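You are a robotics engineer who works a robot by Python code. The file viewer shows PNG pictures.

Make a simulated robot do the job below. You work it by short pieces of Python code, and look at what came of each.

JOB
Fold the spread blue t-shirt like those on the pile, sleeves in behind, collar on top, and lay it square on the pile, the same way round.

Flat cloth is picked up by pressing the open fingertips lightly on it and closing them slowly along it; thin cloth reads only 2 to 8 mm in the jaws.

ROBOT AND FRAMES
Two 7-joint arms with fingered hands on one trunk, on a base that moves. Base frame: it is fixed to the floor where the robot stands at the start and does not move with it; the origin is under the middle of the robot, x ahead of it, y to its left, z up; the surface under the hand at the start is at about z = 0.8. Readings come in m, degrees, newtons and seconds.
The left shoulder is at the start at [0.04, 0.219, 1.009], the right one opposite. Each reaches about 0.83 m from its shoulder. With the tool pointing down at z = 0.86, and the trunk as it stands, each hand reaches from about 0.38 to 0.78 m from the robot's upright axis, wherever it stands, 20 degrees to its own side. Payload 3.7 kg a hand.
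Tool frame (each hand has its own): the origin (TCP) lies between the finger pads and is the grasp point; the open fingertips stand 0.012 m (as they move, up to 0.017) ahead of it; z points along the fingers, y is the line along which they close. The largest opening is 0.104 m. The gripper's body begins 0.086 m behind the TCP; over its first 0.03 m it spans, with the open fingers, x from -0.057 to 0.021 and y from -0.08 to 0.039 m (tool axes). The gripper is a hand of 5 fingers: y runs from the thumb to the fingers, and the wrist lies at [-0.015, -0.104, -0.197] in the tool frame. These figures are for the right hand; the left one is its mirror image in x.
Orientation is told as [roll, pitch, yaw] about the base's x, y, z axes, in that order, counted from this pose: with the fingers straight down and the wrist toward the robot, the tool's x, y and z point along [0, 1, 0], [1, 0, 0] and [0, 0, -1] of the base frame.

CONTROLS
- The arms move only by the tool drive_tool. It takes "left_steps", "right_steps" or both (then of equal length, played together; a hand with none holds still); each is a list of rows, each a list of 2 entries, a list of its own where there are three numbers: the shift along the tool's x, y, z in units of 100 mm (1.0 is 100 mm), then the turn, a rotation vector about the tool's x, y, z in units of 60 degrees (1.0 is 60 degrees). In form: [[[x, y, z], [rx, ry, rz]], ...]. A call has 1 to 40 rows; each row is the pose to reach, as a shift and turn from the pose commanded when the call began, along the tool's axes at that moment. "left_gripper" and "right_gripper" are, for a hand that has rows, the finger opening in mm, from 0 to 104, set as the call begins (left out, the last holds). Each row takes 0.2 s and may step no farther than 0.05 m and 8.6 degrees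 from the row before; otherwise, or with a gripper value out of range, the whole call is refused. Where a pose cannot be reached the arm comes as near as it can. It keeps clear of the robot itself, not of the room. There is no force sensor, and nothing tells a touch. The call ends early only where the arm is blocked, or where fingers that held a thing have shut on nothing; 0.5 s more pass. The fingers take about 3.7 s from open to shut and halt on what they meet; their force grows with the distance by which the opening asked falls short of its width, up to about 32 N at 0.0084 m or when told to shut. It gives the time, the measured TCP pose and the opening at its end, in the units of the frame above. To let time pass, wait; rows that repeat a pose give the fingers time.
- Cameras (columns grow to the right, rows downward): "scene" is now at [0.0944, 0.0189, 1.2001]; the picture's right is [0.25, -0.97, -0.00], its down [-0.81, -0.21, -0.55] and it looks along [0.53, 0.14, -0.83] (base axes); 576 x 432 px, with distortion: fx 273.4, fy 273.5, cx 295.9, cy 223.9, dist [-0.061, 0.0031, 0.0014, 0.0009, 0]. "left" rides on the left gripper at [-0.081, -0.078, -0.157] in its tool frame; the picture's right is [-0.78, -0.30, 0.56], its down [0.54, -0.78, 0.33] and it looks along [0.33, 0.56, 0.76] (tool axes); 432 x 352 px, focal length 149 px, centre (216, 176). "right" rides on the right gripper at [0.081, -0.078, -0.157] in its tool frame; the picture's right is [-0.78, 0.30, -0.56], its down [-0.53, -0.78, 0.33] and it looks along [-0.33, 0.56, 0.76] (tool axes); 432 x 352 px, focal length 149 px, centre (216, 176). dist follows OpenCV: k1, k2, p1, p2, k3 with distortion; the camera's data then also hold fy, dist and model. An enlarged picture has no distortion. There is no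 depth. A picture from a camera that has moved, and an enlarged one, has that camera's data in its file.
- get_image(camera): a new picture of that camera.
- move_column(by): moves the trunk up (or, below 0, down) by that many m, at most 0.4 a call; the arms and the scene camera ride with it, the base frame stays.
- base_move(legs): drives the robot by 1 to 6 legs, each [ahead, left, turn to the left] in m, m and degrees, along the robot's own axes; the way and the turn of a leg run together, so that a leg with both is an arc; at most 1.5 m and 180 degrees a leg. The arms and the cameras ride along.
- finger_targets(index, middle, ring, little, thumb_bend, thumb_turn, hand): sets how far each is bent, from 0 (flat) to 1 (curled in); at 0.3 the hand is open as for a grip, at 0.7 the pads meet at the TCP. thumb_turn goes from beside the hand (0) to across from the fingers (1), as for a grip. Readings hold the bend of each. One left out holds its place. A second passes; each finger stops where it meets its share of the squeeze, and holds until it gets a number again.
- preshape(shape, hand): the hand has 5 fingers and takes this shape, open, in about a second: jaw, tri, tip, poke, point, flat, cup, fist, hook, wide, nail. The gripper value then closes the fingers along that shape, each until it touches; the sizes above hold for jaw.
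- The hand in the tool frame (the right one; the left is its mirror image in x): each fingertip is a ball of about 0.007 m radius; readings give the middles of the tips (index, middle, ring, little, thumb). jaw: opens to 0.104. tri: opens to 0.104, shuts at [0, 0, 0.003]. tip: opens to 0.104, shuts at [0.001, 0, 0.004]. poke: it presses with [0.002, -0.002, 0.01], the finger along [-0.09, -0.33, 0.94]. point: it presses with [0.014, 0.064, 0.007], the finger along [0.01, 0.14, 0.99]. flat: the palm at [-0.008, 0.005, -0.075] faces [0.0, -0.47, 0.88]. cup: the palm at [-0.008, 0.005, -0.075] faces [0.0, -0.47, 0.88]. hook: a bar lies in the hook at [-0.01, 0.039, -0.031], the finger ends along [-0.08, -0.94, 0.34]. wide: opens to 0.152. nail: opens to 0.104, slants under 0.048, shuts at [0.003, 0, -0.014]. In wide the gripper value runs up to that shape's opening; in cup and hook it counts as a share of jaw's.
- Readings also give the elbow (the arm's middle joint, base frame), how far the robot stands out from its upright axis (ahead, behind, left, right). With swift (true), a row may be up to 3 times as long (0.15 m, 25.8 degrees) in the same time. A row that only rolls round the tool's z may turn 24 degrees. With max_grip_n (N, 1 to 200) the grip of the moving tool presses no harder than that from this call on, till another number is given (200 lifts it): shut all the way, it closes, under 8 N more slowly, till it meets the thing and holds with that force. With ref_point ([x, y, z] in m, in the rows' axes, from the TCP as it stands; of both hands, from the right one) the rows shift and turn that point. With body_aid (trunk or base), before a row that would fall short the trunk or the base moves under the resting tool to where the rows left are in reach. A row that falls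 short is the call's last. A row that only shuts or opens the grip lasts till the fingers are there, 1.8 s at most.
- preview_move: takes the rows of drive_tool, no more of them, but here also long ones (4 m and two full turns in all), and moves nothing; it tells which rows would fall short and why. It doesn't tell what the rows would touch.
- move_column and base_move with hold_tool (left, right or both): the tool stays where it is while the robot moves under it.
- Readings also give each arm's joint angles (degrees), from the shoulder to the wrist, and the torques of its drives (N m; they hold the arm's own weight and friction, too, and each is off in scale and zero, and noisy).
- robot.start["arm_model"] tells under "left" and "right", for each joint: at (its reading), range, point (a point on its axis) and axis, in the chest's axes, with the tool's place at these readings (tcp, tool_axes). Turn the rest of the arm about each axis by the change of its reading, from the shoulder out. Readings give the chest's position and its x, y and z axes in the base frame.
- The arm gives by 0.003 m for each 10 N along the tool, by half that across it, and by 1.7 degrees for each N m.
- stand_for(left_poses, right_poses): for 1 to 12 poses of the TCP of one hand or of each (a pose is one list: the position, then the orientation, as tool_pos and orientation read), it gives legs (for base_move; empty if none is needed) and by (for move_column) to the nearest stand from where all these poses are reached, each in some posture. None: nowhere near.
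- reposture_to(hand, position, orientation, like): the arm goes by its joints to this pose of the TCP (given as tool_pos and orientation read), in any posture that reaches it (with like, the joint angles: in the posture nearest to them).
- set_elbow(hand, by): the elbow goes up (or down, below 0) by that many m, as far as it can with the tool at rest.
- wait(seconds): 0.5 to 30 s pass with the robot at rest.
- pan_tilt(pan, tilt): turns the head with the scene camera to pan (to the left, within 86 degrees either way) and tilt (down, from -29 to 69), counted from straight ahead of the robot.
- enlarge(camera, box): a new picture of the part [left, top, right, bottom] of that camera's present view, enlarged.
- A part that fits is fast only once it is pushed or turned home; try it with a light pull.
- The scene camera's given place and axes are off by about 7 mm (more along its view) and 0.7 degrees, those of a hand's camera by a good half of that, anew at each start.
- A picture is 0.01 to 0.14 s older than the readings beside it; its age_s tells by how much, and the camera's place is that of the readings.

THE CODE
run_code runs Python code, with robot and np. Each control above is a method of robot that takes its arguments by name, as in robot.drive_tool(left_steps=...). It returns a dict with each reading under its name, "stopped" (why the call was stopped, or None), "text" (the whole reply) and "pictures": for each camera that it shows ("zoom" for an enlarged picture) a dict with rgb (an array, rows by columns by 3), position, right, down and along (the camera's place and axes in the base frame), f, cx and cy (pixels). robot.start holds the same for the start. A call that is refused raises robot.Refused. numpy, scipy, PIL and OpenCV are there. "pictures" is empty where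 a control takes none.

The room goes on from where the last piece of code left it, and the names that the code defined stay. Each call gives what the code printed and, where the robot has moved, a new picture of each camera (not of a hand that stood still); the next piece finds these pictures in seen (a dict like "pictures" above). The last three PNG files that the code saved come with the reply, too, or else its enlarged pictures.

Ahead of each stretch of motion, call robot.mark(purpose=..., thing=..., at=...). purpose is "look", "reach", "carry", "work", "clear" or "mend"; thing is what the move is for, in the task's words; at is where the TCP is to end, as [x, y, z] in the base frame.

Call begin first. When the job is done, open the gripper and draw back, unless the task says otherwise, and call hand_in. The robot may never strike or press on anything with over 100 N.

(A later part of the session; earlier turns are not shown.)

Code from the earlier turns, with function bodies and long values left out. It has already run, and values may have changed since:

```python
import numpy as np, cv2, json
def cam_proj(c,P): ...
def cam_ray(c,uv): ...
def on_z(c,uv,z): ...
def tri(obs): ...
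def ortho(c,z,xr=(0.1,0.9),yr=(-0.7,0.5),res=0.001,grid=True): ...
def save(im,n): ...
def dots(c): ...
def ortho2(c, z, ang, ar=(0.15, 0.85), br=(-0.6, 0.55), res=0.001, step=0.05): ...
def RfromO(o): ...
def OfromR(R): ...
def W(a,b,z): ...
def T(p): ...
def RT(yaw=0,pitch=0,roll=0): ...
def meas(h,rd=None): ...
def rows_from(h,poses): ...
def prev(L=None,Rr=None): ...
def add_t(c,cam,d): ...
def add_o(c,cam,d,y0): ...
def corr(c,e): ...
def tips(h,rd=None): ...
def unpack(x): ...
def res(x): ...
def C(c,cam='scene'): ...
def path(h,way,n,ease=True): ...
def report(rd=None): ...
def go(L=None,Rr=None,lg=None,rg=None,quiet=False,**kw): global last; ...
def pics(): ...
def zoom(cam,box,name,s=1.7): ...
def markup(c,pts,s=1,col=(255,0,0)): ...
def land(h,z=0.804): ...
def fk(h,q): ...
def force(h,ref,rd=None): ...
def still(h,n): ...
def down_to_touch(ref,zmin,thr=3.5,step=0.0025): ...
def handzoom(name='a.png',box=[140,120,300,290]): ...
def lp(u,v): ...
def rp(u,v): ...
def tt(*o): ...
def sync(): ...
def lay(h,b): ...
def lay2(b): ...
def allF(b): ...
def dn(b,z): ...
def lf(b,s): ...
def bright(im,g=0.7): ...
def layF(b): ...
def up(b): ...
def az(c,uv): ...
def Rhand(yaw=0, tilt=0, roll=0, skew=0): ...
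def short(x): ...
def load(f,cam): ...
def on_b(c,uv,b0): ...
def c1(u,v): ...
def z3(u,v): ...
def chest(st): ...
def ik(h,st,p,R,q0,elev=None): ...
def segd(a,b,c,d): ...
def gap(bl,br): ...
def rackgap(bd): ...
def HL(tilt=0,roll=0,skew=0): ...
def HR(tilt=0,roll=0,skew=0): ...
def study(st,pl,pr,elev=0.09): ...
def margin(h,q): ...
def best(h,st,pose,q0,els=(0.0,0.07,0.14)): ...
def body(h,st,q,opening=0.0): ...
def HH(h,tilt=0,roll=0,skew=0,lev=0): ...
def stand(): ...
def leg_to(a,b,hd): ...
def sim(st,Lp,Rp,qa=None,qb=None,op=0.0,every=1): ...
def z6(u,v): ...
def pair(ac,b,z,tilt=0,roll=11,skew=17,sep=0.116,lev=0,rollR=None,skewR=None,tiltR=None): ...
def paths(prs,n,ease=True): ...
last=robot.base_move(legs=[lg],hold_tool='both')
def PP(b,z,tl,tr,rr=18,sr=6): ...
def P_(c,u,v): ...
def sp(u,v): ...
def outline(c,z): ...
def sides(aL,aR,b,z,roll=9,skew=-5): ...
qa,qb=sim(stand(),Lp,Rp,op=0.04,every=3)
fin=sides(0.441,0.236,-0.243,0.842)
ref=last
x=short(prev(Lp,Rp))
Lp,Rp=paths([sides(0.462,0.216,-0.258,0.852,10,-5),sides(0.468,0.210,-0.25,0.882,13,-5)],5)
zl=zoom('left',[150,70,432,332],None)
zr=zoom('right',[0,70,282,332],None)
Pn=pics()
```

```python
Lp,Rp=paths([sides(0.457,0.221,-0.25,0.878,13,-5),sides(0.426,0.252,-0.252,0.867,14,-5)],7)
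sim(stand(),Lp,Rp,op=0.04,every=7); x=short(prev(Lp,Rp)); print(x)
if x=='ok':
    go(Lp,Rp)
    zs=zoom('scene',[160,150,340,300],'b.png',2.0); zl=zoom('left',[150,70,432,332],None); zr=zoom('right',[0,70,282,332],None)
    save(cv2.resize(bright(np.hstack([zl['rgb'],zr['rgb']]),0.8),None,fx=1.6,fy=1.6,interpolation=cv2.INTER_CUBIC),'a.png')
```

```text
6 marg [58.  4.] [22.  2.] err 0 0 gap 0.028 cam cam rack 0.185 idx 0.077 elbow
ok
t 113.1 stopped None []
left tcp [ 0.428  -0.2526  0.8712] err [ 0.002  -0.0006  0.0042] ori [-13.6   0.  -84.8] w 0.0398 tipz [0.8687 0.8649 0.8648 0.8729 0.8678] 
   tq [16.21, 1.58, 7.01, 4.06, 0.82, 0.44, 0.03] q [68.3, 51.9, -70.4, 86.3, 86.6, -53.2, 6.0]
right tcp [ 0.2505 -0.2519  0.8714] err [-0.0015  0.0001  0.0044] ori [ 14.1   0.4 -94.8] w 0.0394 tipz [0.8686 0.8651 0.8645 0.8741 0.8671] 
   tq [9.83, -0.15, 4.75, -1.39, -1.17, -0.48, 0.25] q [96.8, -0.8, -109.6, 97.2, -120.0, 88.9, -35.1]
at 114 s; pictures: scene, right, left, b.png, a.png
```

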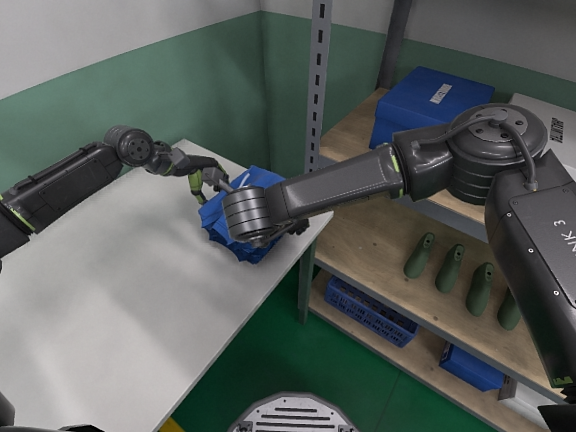

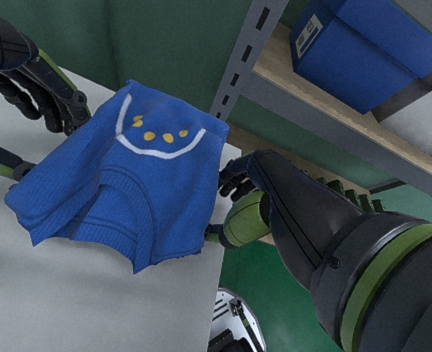

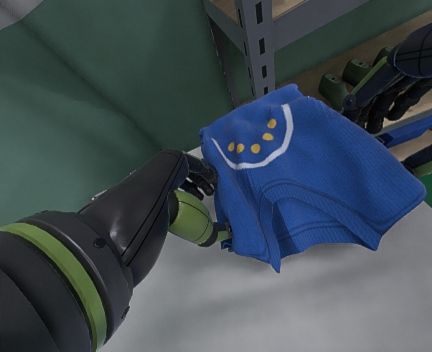

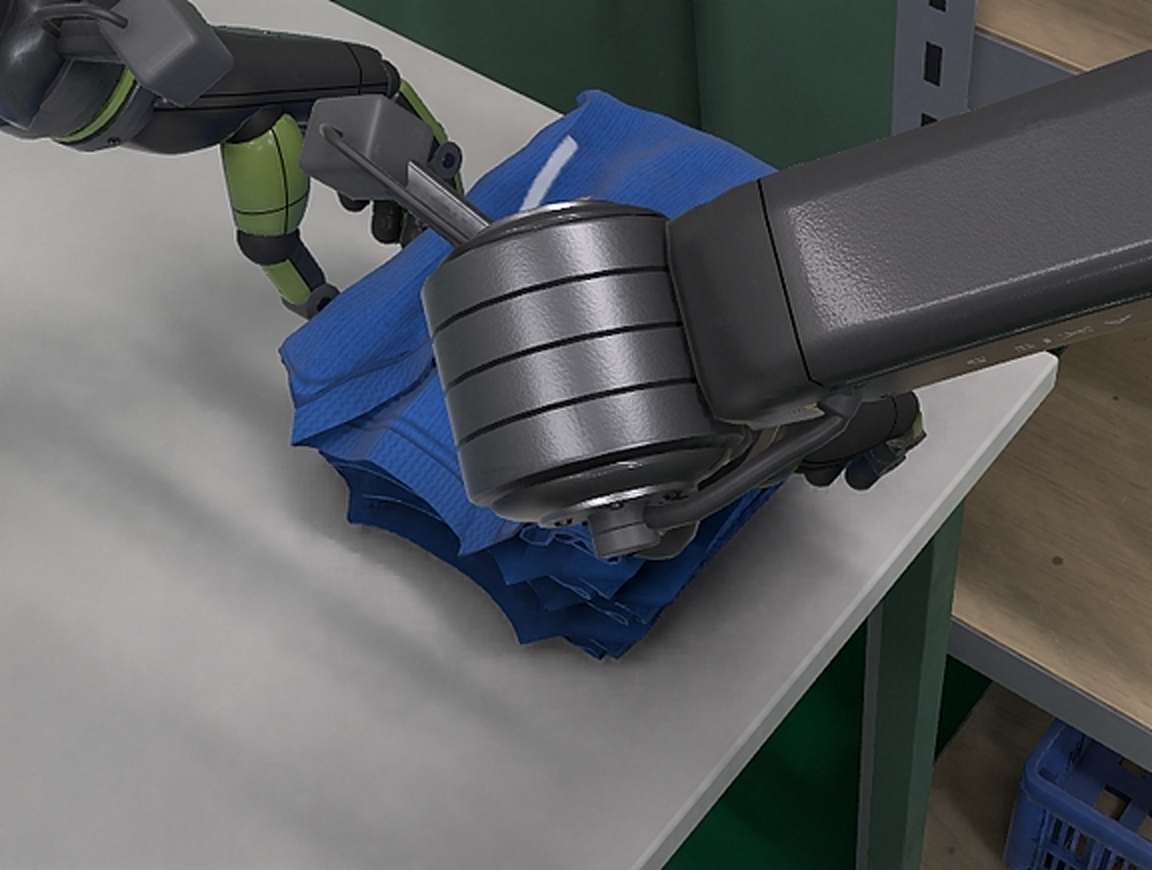

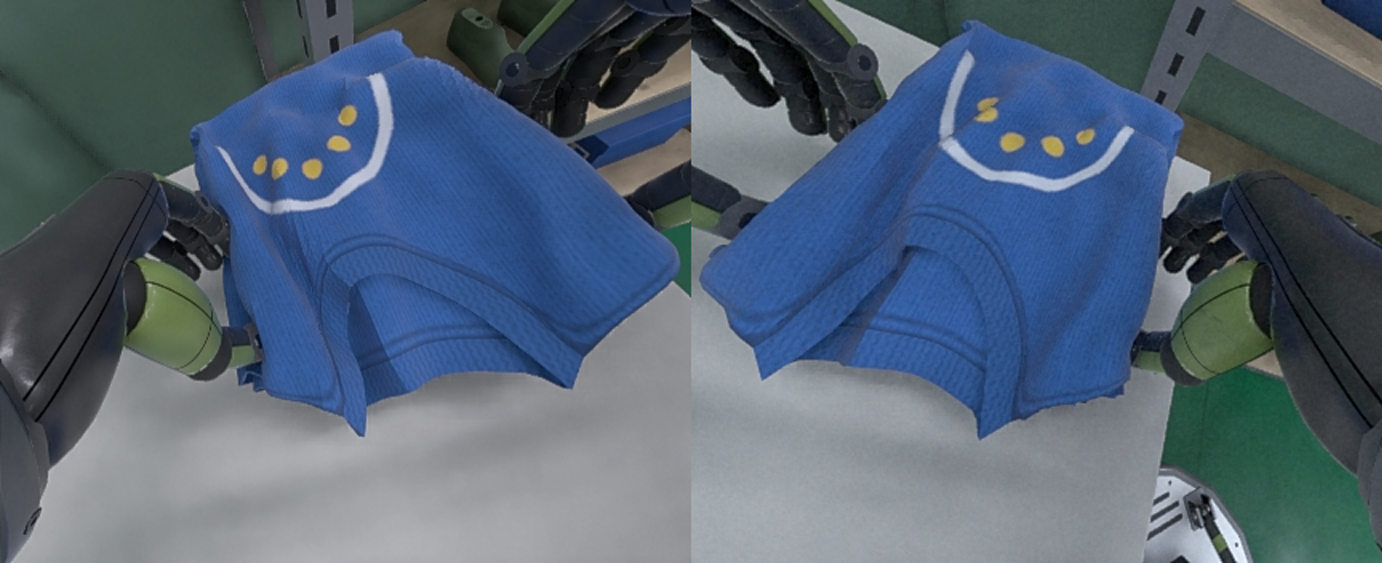

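```python
robot.mark(purpose="clear",thing="folded t-shirt on the pile",at=list(W(0.47,-0.27,1.0)))
Lp,Rp=paths([sides(0.432,0.246,-0.252,0.878,14,-5),sides(0.458,0.22,-0.252,0.895,14,-3),sides(0.47,0.21,-0.27,1.0,12,5)],9)
sim(stand(),Lp,Rp,op=0.04,every=3); x=short(prev(Lp,Rp)); print(x)
if x=='ok':
    go(Lp,Rp)
    zs=zoom('scene',[185,155,315,270],None); save(cv2.resize(bright(zs['rgb'],0.65),None,fx=2,fy=2,interpolation=cv2.INTER_CUBIC),'b.png')
    zl=zoom('left',[220,110,400,280],None); zr=zoom('right',[32,110,212,280],None)
    save(cv2.resize(bright(np.hstack([zl['rgb'],zr['rgb']]),0.7),None,fx=1.6,fy=1.6,interpolation=cv2.INTER_CUBIC),'a.png')
    Pn=pics(); save(np.hstack([outline(Pn['left'],0.872),outline(Pn['right'],0.872)]),'c.png')
```

```text
2 marg [53.  4.] [24.  6.] err 0 0 gap 0.1 cam cam rack 0.207 idx 0.059 elbow
5 marg [47.  4.] [24.  6.] err 0 0 gap 0.125 cam cam rack 0.203 idx 0.052 elbow
8 marg [41.  6.] [25.  6.] err 0 0 gap 0.132 cam cam rack 0.199 idx 0.051 elbow
ok
t 117.2 stopped None []
left tcp [ 0.4691 -0.2696  1.0014] err [-0.0009  0.0004  0.0014] ori [-12.1   0.1 -94.9] w 0.0386 tipz [0.9987 0.9952 0.9956 1.0042 0.9988] 
   tq [21.94, 1.54, 8.12, 2.13, 0.46, 1.14, -0.03] q [83.8, 44.7, -65.4, 67.9, 98.2, -74.0, -12.9]
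right tcp [ 0.2095 -0.2702  1.0007] err [-0.0005 -0.0002  0.0007] ori [ 12.   -0.2 -85. ] w 0.0386 tipz [0.9979 0.9951 0.9951 1.0053 0.9979] 
   tq [11.42, 1.71, 6.74, -1.64, -0.98, 0.38, 0.01] q [111.4, 12.3, -99.8, 108.8, -109.0, 90.5, -52.0]
at 117 s; pictures: scene, right, left, b.png, a.png, c.png
```

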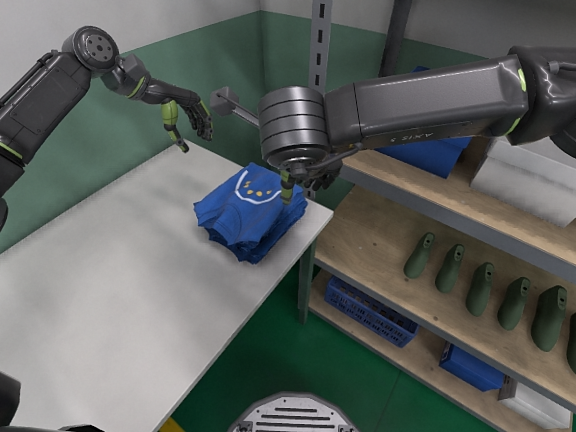

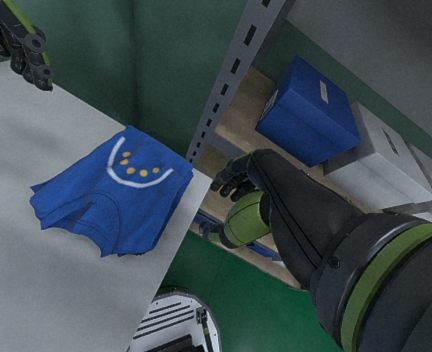

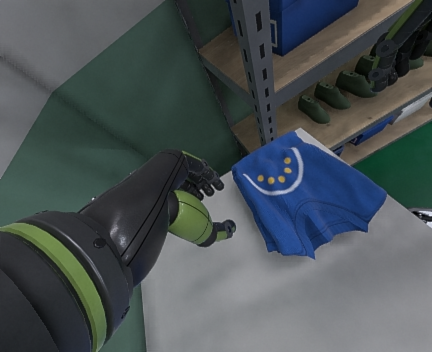

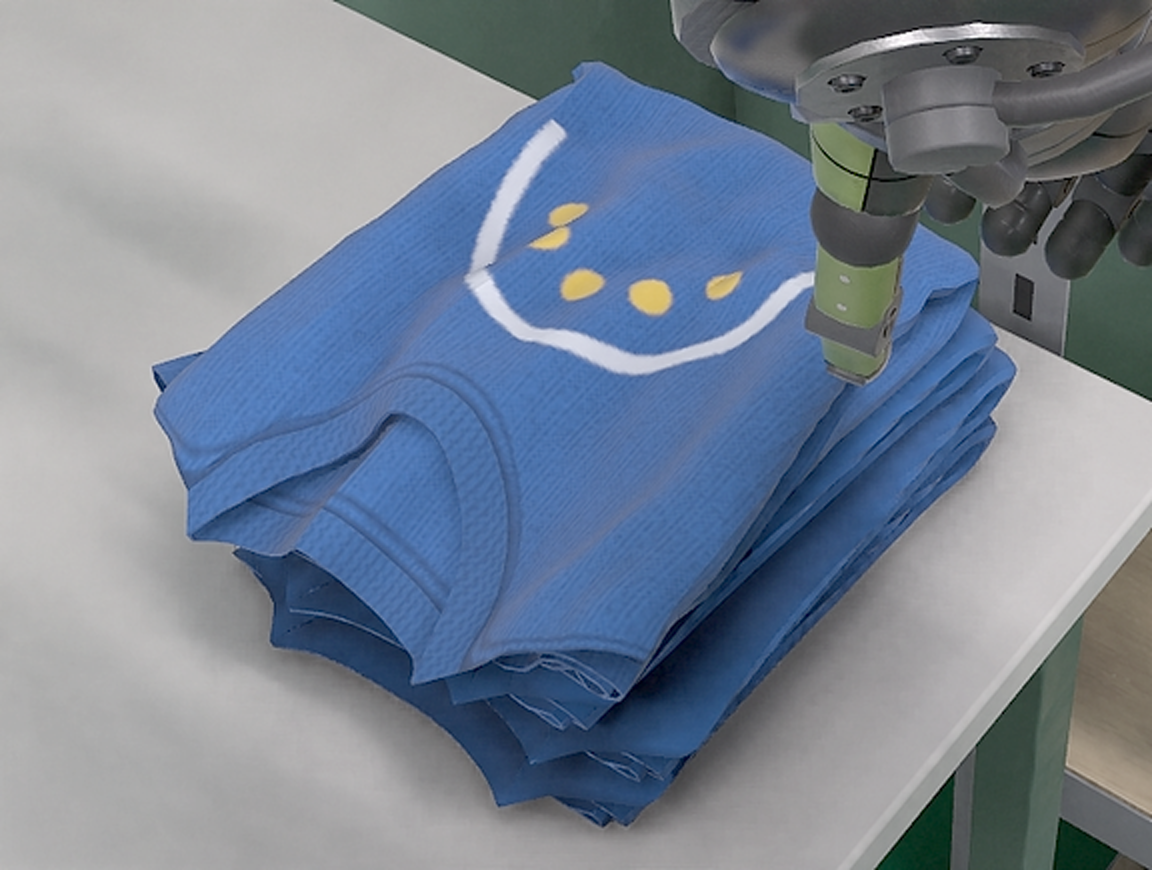

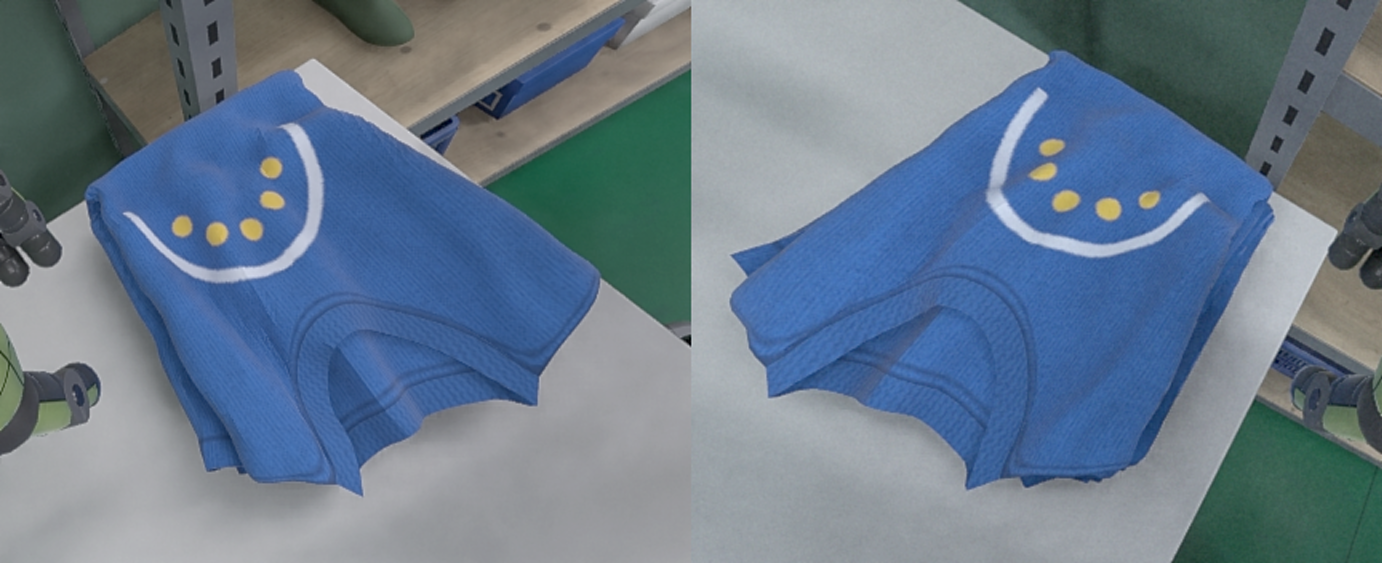

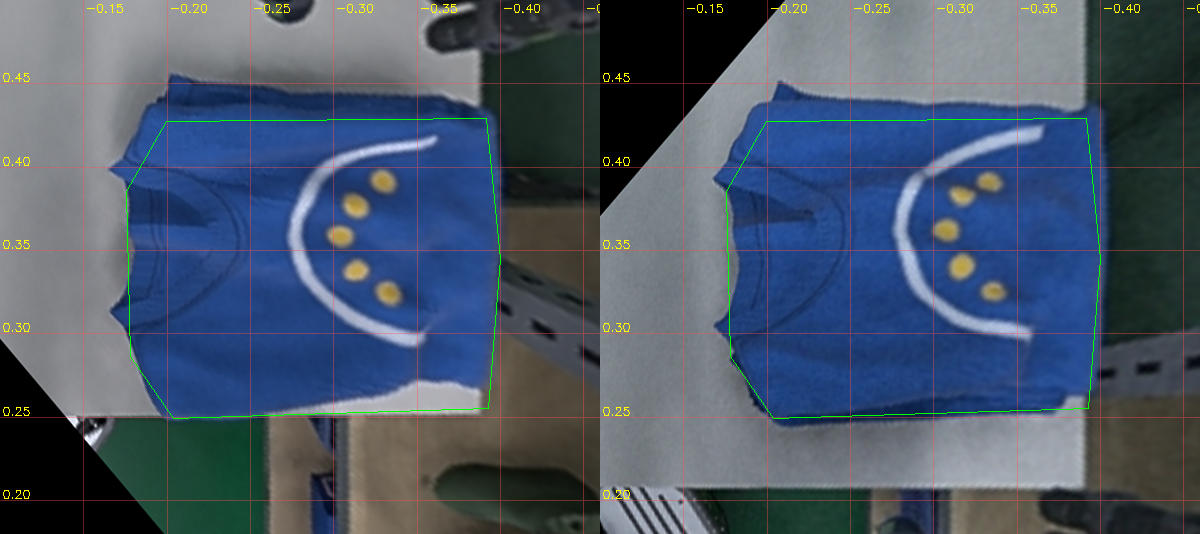

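```python
wl=zl['rgb'].shape[1]
print('far tip',tt(sp(188,539),lp(362,494),rp(769,397))[0])
print('near tip',tt(sp(413,683),lp(538,405),rp(968,489))[0])
print('neck apex',tt(sp(392,414),lp(347,335),rp(928,307)))
print('back ridge',tt(sp(298,549),lp(421,422),rp(857,400)))
print('hem far',tt(sp(153,368),lp(208,470),rp(732,255)))
print('far sh',tt(sp(154,410),lp(254,479),rp(731,300))[0])
for a,b,c in[((568,214),(182,226),(1052,147)),((550,238),(217,234),(1044,171)),((582,285),(252,230),(1066,201)),((650,297),(272,200),(1108,209)),((723,286),(271,168),(1149,200))]: print('dot',tt(sp(*a),lp(*b),rp(*c))[0])
print('pile near tips now',T(on_z(*sp(455,702),0.846)[0]),T(on_z(*sp(530,762),0.826)[0]),T(on_z(*sp(498,805),0.805)[0]))
print('before',T(on_z(*sp(505,737),0.846)[0]),T(on_z(*sp(535,765),0.826)[0]),T(on_z(*sp(503,808),0.805)[0]))
z=zoom('scene',[200,215,290,270],None); save(cv2.resize(bright(z['rgb'],0.5),None,fx=2,fy=2,interpolation=cv2.INTER_CUBIC),'b.png')
z=zoom('scene',[260,175,320,240],None); save(cv2.resize(bright(z['rgb'],0.5),None,fx=2,fy=2,interpolation=cv2.INTER_CUBIC),'c.png')
```

```text
far tip [ 0.397 -0.166  0.866]
near tip [ 0.308 -0.166  0.864]
neck apex (array([ 0.362, -0.222,  0.894]), [array([-0.5, -1.3]), array([0., 1.]), array([1.9, 0.4])])
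back ridge (array([ 0.36 , -0.179,  0.88 ]), [array([-0. , -3.5]), array([-1.8,  1.2]), array([2.4, 3.3])])
hem far (array([ 0.454, -0.205,  0.87 ]), [array([-0.7,  2.4]), array([-1.2, -4.5]), array([-5.7,  0.8])])
far sh [ 0.436 -0.191  0.874]
dot [ 0.39  -0.33   0.876]
dot [ 0.378 -0.309  0.887]
dot [ 0.359 -0.302  0.882]
dot [ 0.339 -0.311  0.882]
dot [ 0.325 -0.33   0.879]
pile near tips now [ 0.306  -0.1778  0.846 ] [ 0.2857 -0.1831  0.826 ] [ 0.2947 -0.1748  0.805 ]
before [ 0.2861 -0.1771  0.846 ] [ 0.2838 -0.1832  0.826 ] [ 0.2928 -0.1749  0.805 ]
at 117 s; pictures: b.png, c.png
```

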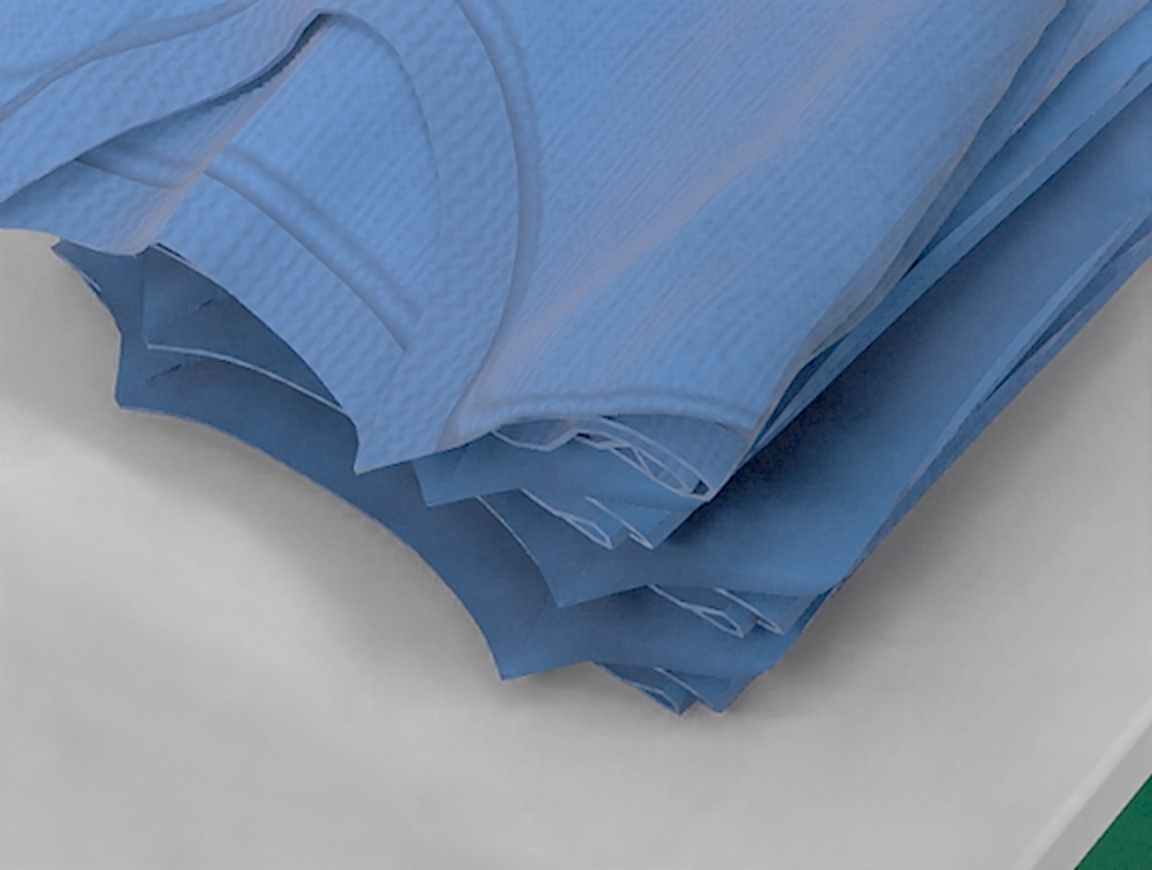

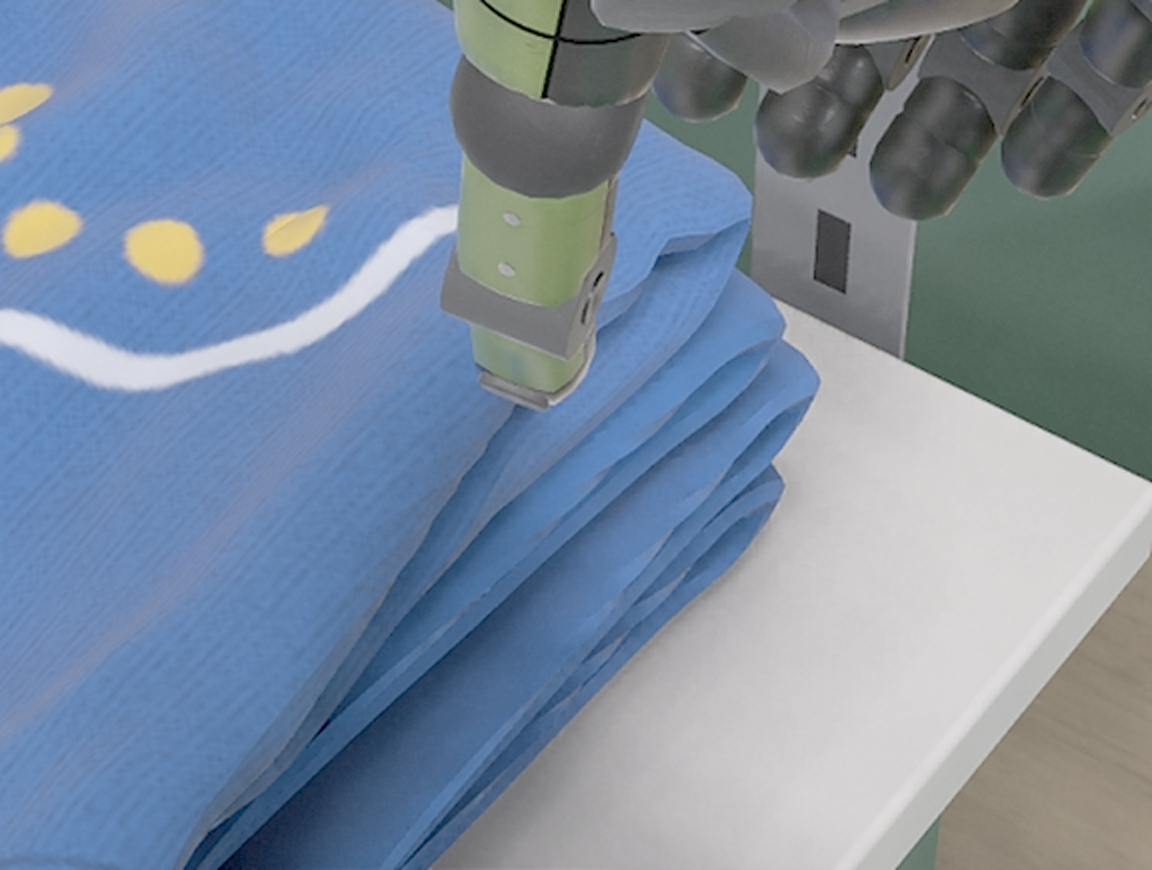

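```python
robot.mark(purpose="mend",thing="top shirt of the pile, back in line",at=list(W(0.442,-0.255,0.848)))
Rl=HH('left',0,8,-8)
Lp=path('left',[(W(0.484,-0.257,0.89),Rl),(W(0.478,-0.255,0.85),Rl),(W(0.462,-0.255,0.847),Rl)],8)
Lp+= [(W(a,-0.255,0.847),Rl) for a in(0.454,0.447,0.442)]
sim(stand(),Lp,still('right',len(Lp)),op=0.04,every=4); x=short(prev(Lp)); print(x)
if x=='ok':
    go(Lp)
    zs=zoom('scene',[185,155,315,270],None); save(cv2.resize(bright(zs['rgb'],0.6),None,fx=2,fy=2,interpolation=cv2.INTER_CUBIC),'b.png')
    Pn=pics(); save(outline(Pn['right'],0.872),'c.png')
```

```text
3 marg [50.  4.] [25.  6.] err 0 0 gap 0.138 cam cam rack 0.219 idx 0.052 elbow
7 marg [57.  4.] [25.  6.] err 0 0 gap 0.155 cam thumb rack 0.207 idx 0.052 elbow
10 marg [58.  4.] [25.  6.] err 0 0 gap 0.136 cam thumb rack 0.192 idx 0.052 elbow
ok
t 119.8 stopped None []
left tcp [ 0.441  -0.2543  0.8477] err [-0.001   0.0007  0.0007] ori [ -7.9   0.  -82.2] w 0.0406 tipz [0.8445 0.8422 0.844  0.8538 0.8451] 
   tq [20.04, 2.4, 9.41, 1.76, 0.29, 1.21, -0.06] q [67.8, 51.5, -73.3, 87.3, 77.3, -50.7, 11.5]
right tcp [ 0.2098 -0.2701  1.0008] err [-0.0002 -0.0001  0.0008] ori [ 12.   -0.2 -85. ] w 0.0386 tipz [0.998  0.9952 0.9952 1.0054 0.998 ] 
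   tq [12.0, 1.62, 6.58, -1.56, -0.9, 0.37, 0.01] q [111.3, 12.3, -99.9, 108.7, -109.0, 90.5, -52.0]
at 120 s; pictures: scene, left, b.png, c.png
```

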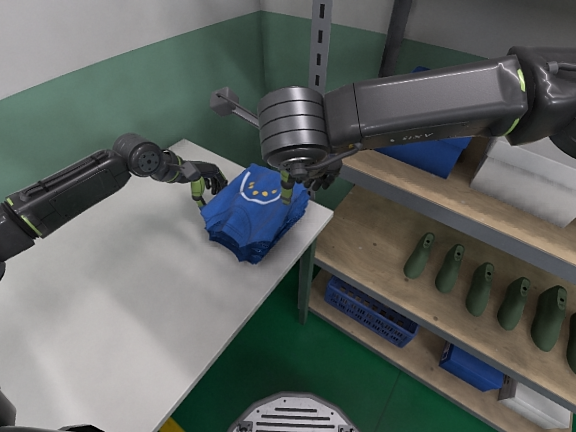

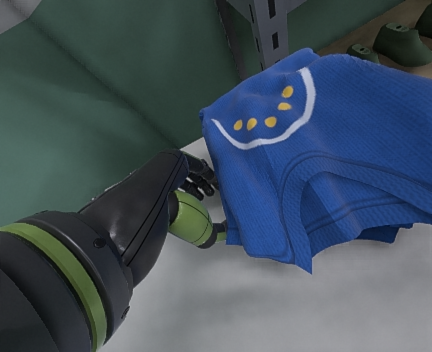

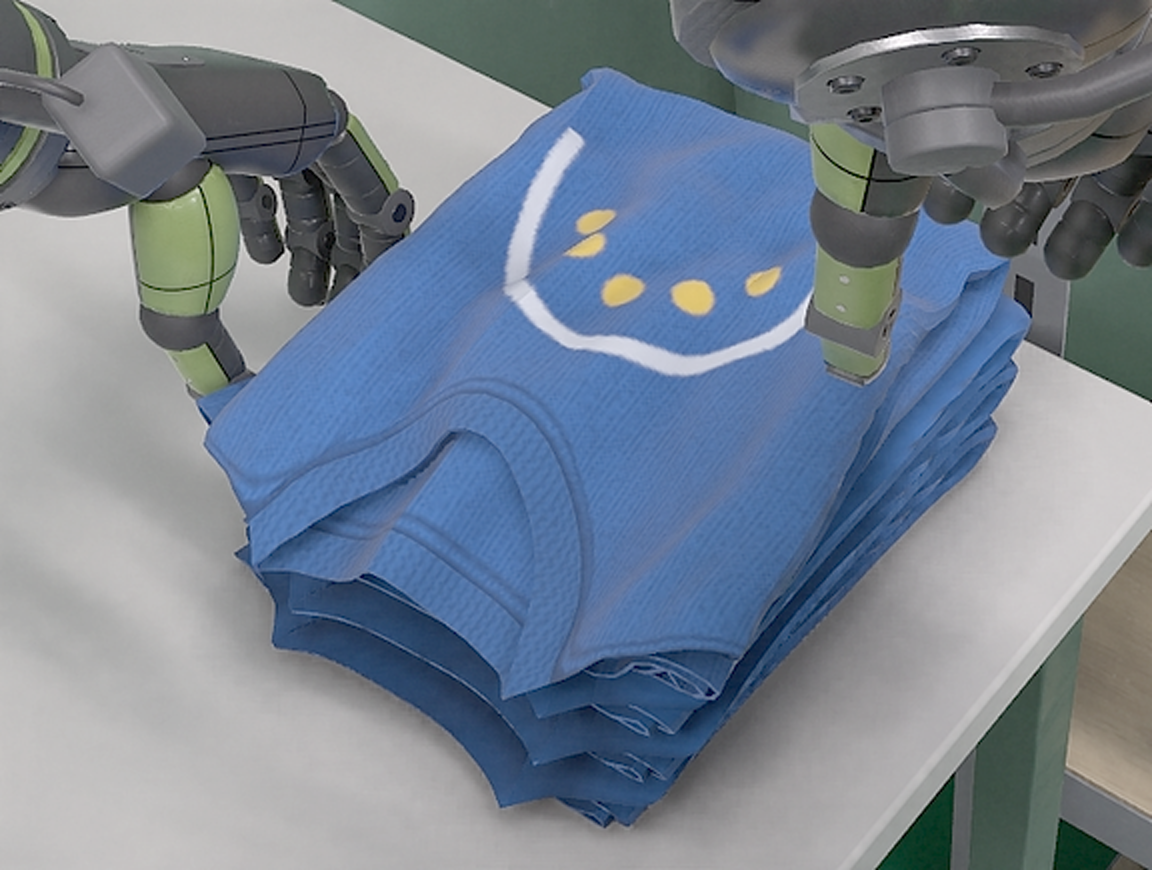

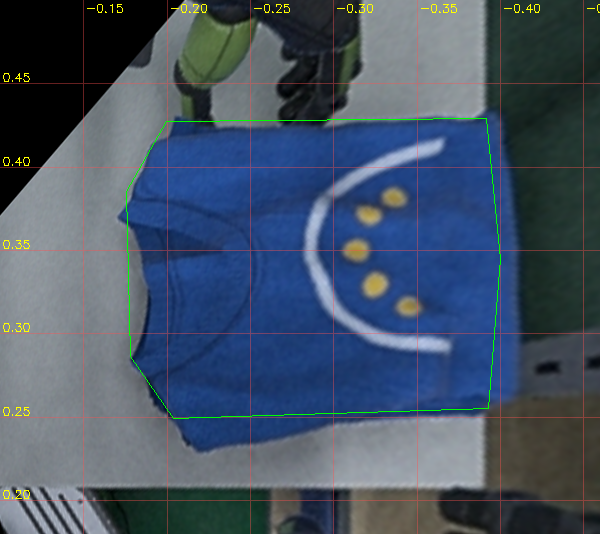

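```python
robot.mark(purpose="mend",thing="ridge at the folded t-shirt's neckline",at=list(W(0.342,-0.228,0.876)))
Rp_=HH('left',0,4,3)
Lp=path('left',[(W(0.458,-0.254,0.858),Rl),(W(0.45,-0.245,0.91),HH('left',0,7,-4)),(W(0.37,-0.23,0.925),Rp_),(W(0.342,-0.228,0.91),Rp_),(W(0.341,-0.228,0.875),Rp_)],14)
sim(stand(),Lp,still('right',len(Lp)),op=0.04,every=3); x=short(prev(Lp)); print(x)
if x=='ok':
    go(Lp)
    zs=zoom('scene',[185,155,315,270],None); save(cv2.resize(bright(zs['rgb'],0.6),None,fx=2,fy=2,interpolation=cv2.INTER_CUBIC),'b.png')
    z=zoom('right',[20,110,212,280],'a.png',2)
```

```text
2 marg [59.  4.] [25.  6.] err 0 0 gap 0.138 cam cam rack 0.204 idx 0.051 elbow
5 marg [54.  4.] [25.  6.] err 0 0 gap 0.107 cam cam rack 0.198 idx 0.051 elbow
8 marg [43.  4.] [25.  6.] err 0 0 gap 0.067 cam cam rack 0.17 idx 0.051 elbow
11 marg [35.  4.] [25.  6.] err 0 0 gap 0.071 cam cam rack 0.159 idx 0.051 elbow
13 marg [36.  4.] [25.  6.] err 0 0 gap 0.08 cam thumb rack 0.159 idx 0.051 elbow
ok
t 123.1 stopped None []
left tcp [ 0.34   -0.2285  0.8795] err [-0.001  -0.0005  0.0045] ori [ -4.   -0.4 -92.8] w 0.0406 tipz [0.8761 0.8761 0.8779 0.8889 0.8765] 
   tq [13.58, 2.49, 6.32, 1.05, 0.12, 0.23, -0.04] q [71.2, 53.7, -76.3, 108.6, 69.5, -55.5, 22.2]
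right tcp [ 0.2093 -0.2696  1.0011] err [-0.0007  0.0004  0.0011] ori [ 12.   -0.3 -84.9] w 0.0386 tipz [0.9984 0.9955 0.9955 1.0058 0.9982] 
   tq [11.18, 1.95, 6.5, -1.69, -0.98, 0.28, -0.06] q [111.3, 12.2, -99.9, 108.6, -109.0, 90.4, -52.1]
at 123 s; pictures: scene, left, b.png, a.png
```

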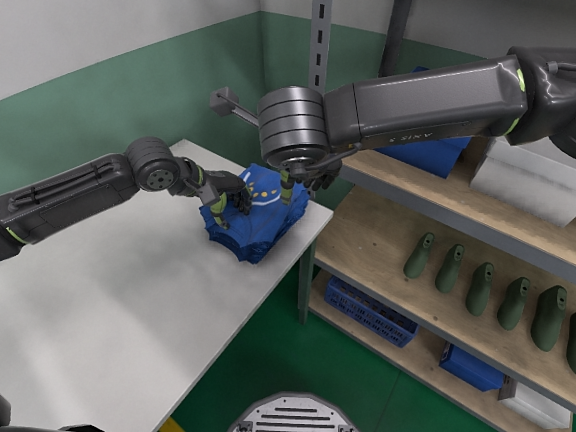

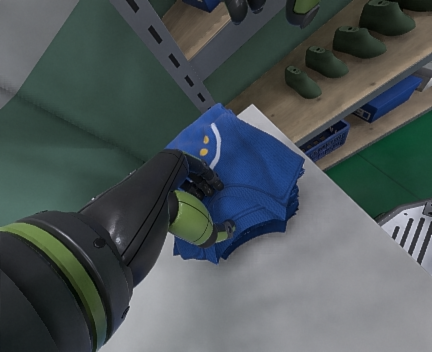

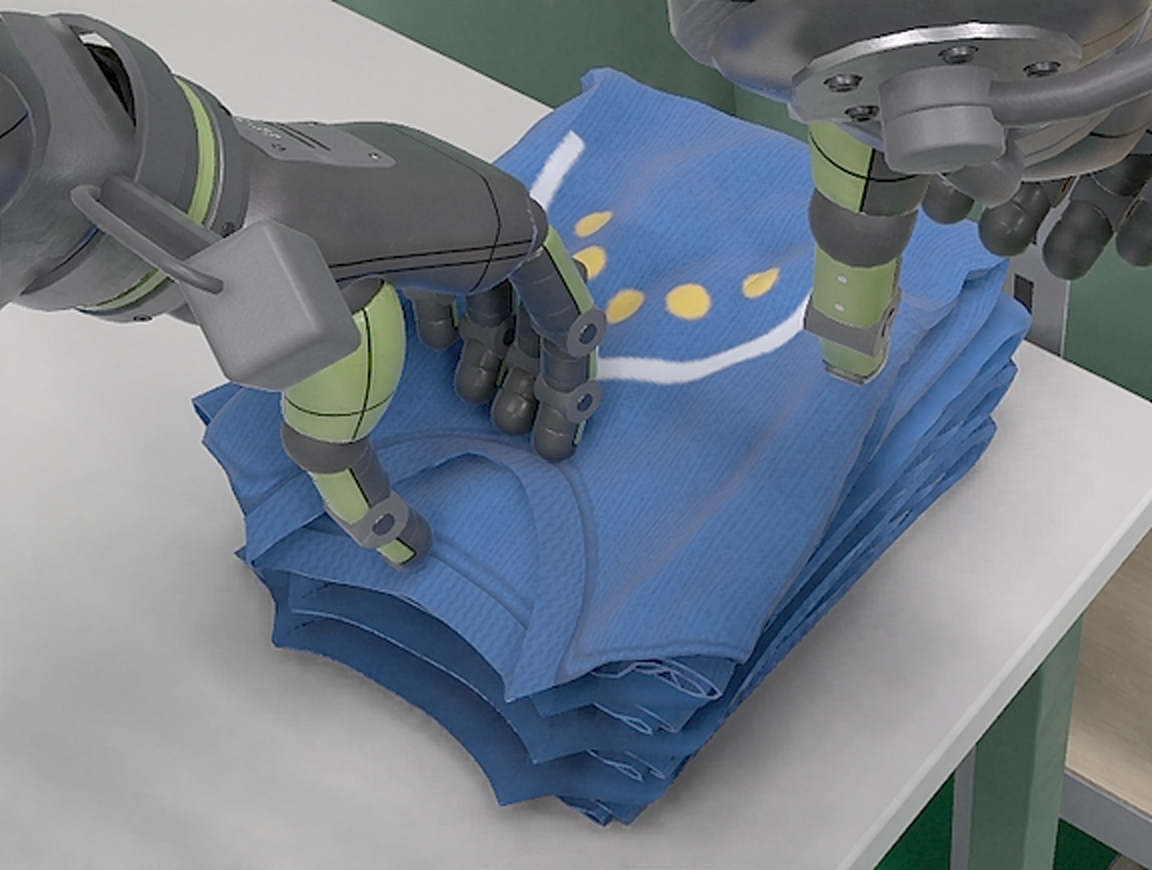

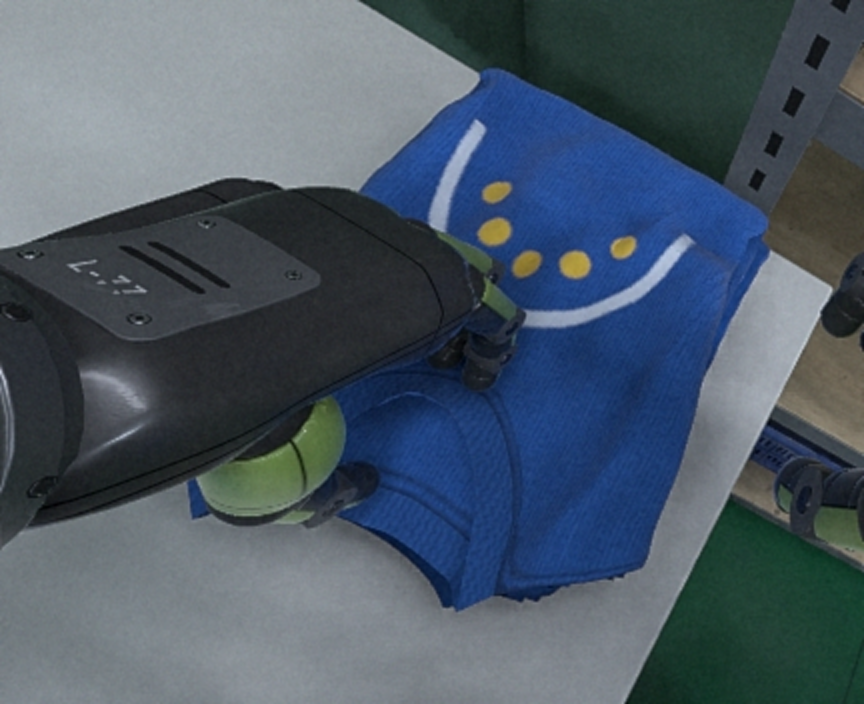

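```python
robot.mark(purpose="clear",thing="folded t-shirt on the pile",at=list(W(0.46,-0.12,1.05)))
go(path('left',[(W(0.341,-0.228,0.915),Rp_)],3),quiet=True)
Lp=path('left',[(W(0.39,-0.2,0.975),HH('left',0,7,0)),(W(0.46,-0.12,1.05),HH('left',0,8,-8))],10)
Rp=path('right',[(W(0.19,-0.21,1.07),HH('right',0,10,22))],10)
sim(stand(),Lp,Rp,op=0.104,every=3); x=short(prev(Lp,Rp)); print(x)
if x=='ok':
    go(Lp,Rp,104,104)
    zs=zoom('scene',[185,155,315,270],None); save(cv2.resize(bright(zs['rgb'],0.65),None,fx=2,fy=2,interpolation=cv2.INTER_CUBIC),'b.png')
    Pn=pics(); save(np.hstack([outline(Pn['left'],0.872),outline(Pn['right'],0.872)]),'c.png')
    zz=[]
    for k in('left','right'):
        u=cam_proj(Pn[k],W(0.338,-0.29,0.86))[0]; zz.append(zoom(k,[max(u[0]-70,0),max(u[1]-60,0),min(u[0]+70,432),min(u[1]+60,352)],None))
    zl,zr=zz; wl=zl['rgb'].shape[1]
    save(cv2.resize(bright(np.hstack([zl['rgb'],zr['rgb']]),0.7),None,fx=1.6,fy=1.6,interpolation=cv2.INTER_CUBIC),'a.png')
```

```text
2 marg [37.  4.] [25.  6.] err 0 0 gap 0.057 cam cam rack 0.156 idx 0.053 elbow
5 marg [39.  4.] [25.  6.] err 0 0 gap 0.094 cam cam rack 0.213 idx 0.055 elbow
8 marg [40.  4.] [25.  6.] err 0 0 gap 0.136 cam cam rack 0.272 idx 0.058 elbow
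9 marg [40.  4.] [25.  6.] err 0 0 gap 0.146 cam cam rack 0.285 idx 0.059 elbow
ok
t 126.8 stopped None []
left tcp [ 0.4591 -0.1201  1.051 ] err [-0.0009 -0.0001  0.001 ] ori [ -8.   -0.1 -82.3] w 0.0952 tipz [1.0495 1.0463 1.0474 1.0644 1.0501] 
   tq [13.88, 1.53, 8.62, 0.06, 0.25, 1.13, -0.04] q [84.0, 73.5, -61.5, 104.4, 96.6, -74.6, 9.2]
right tcp [ 0.1894 -0.2104  1.0706] err [-0.0006 -0.0004  0.0006] ori [  9.8   0.1 -68. ] w 0.0983 tipz [1.0692 1.0652 1.0661 1.0821 1.0682] 
   tq [10.23, 1.1, 6.41, -2.03, -0.9, 0.26, 0.05] q [118.1, 15.2, -90.4, 115.7, -100.2, 90.1, -65.3]
at 128 s; pictures: scene, right, left, b.png, c.png, a.png
```

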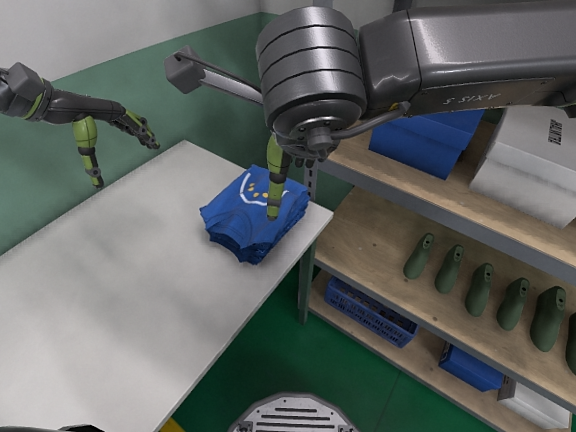

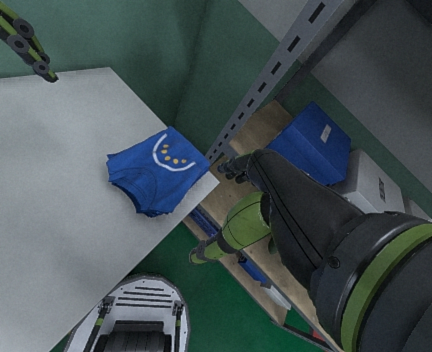

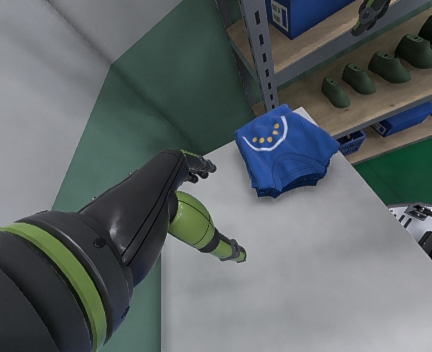

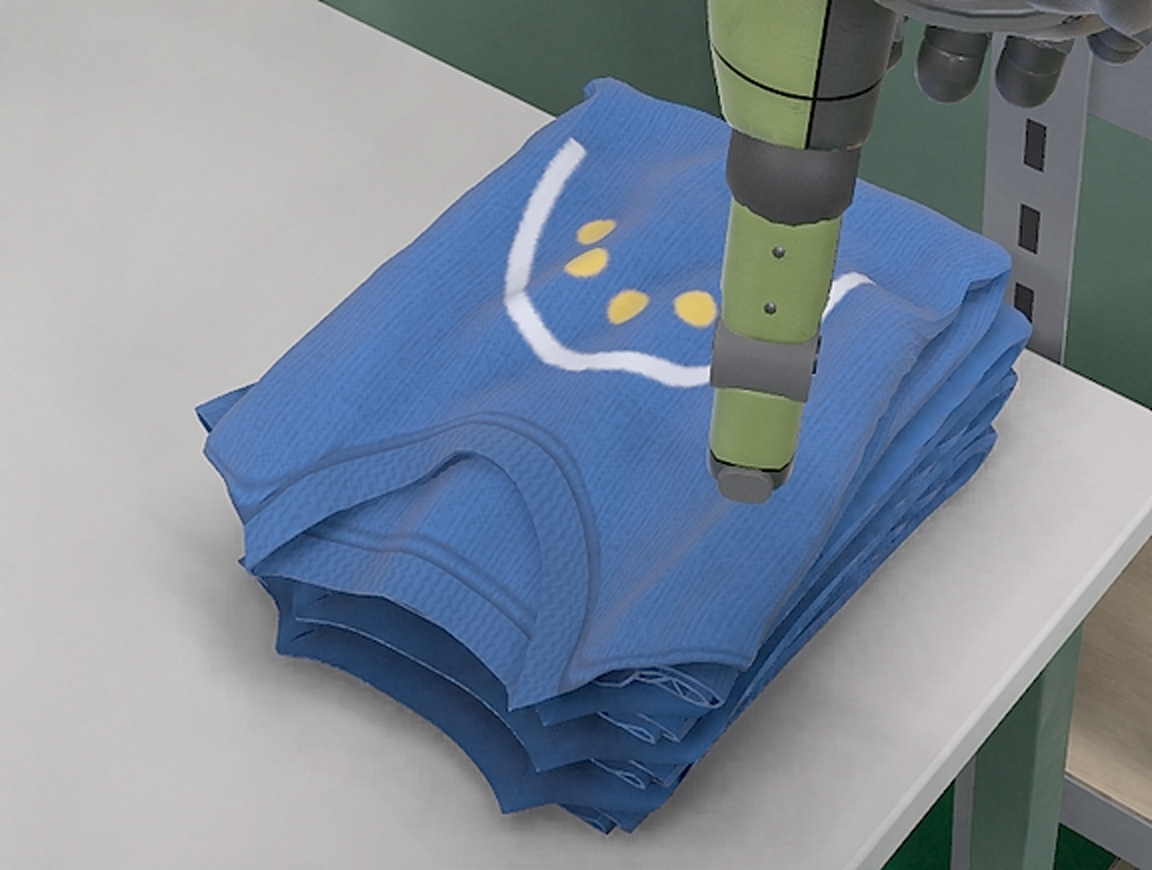

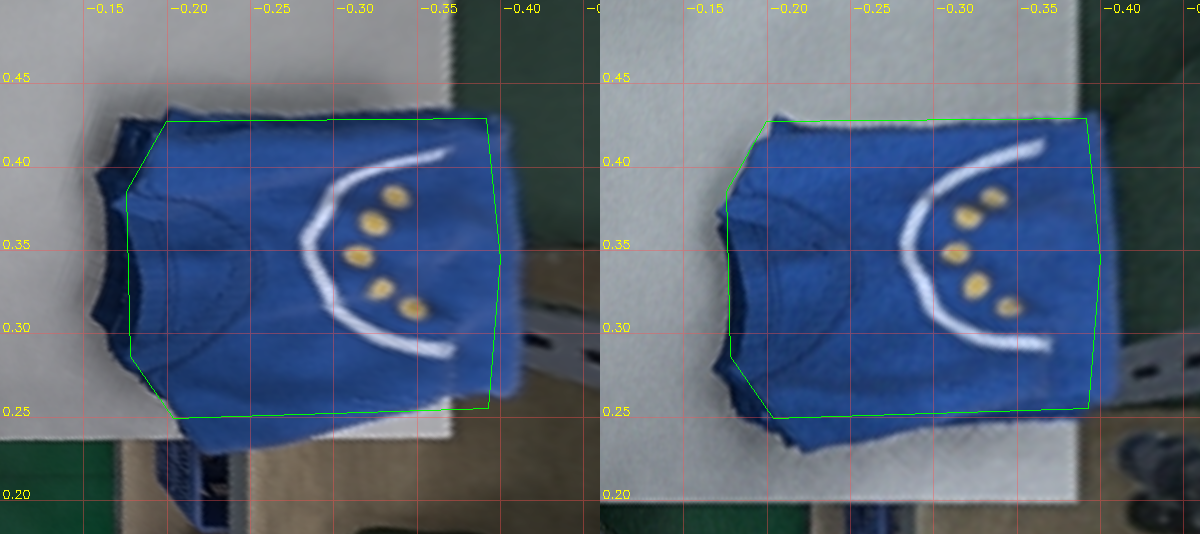

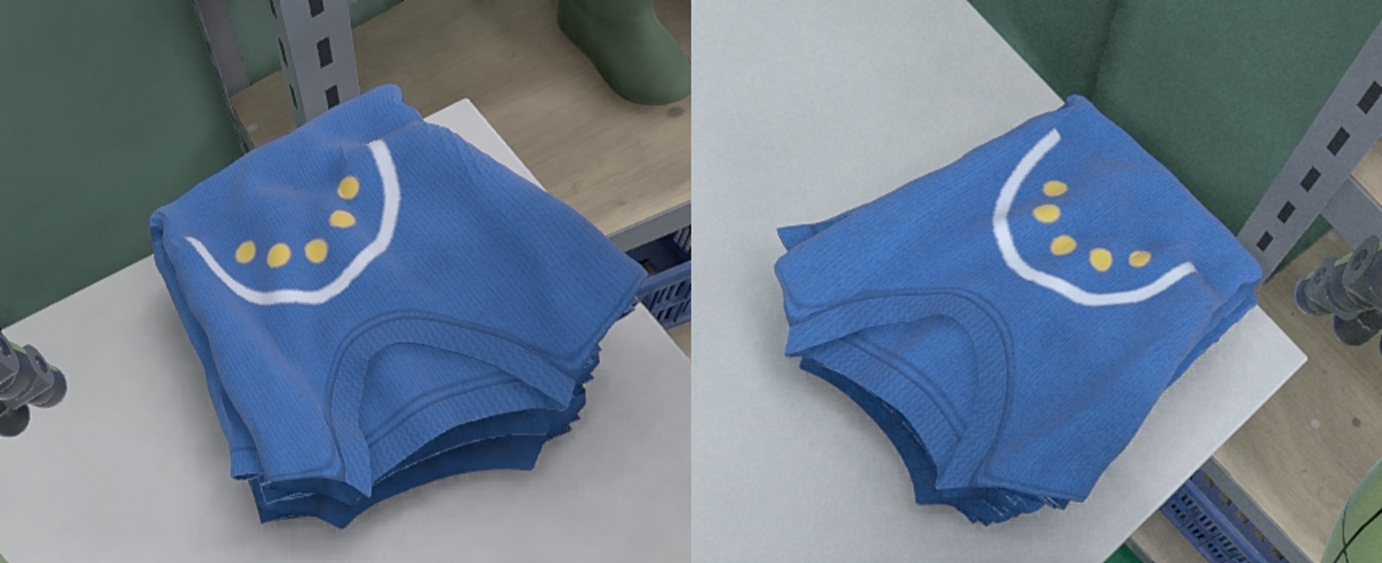

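Request:
hand_in()

```text
Handed in.
```

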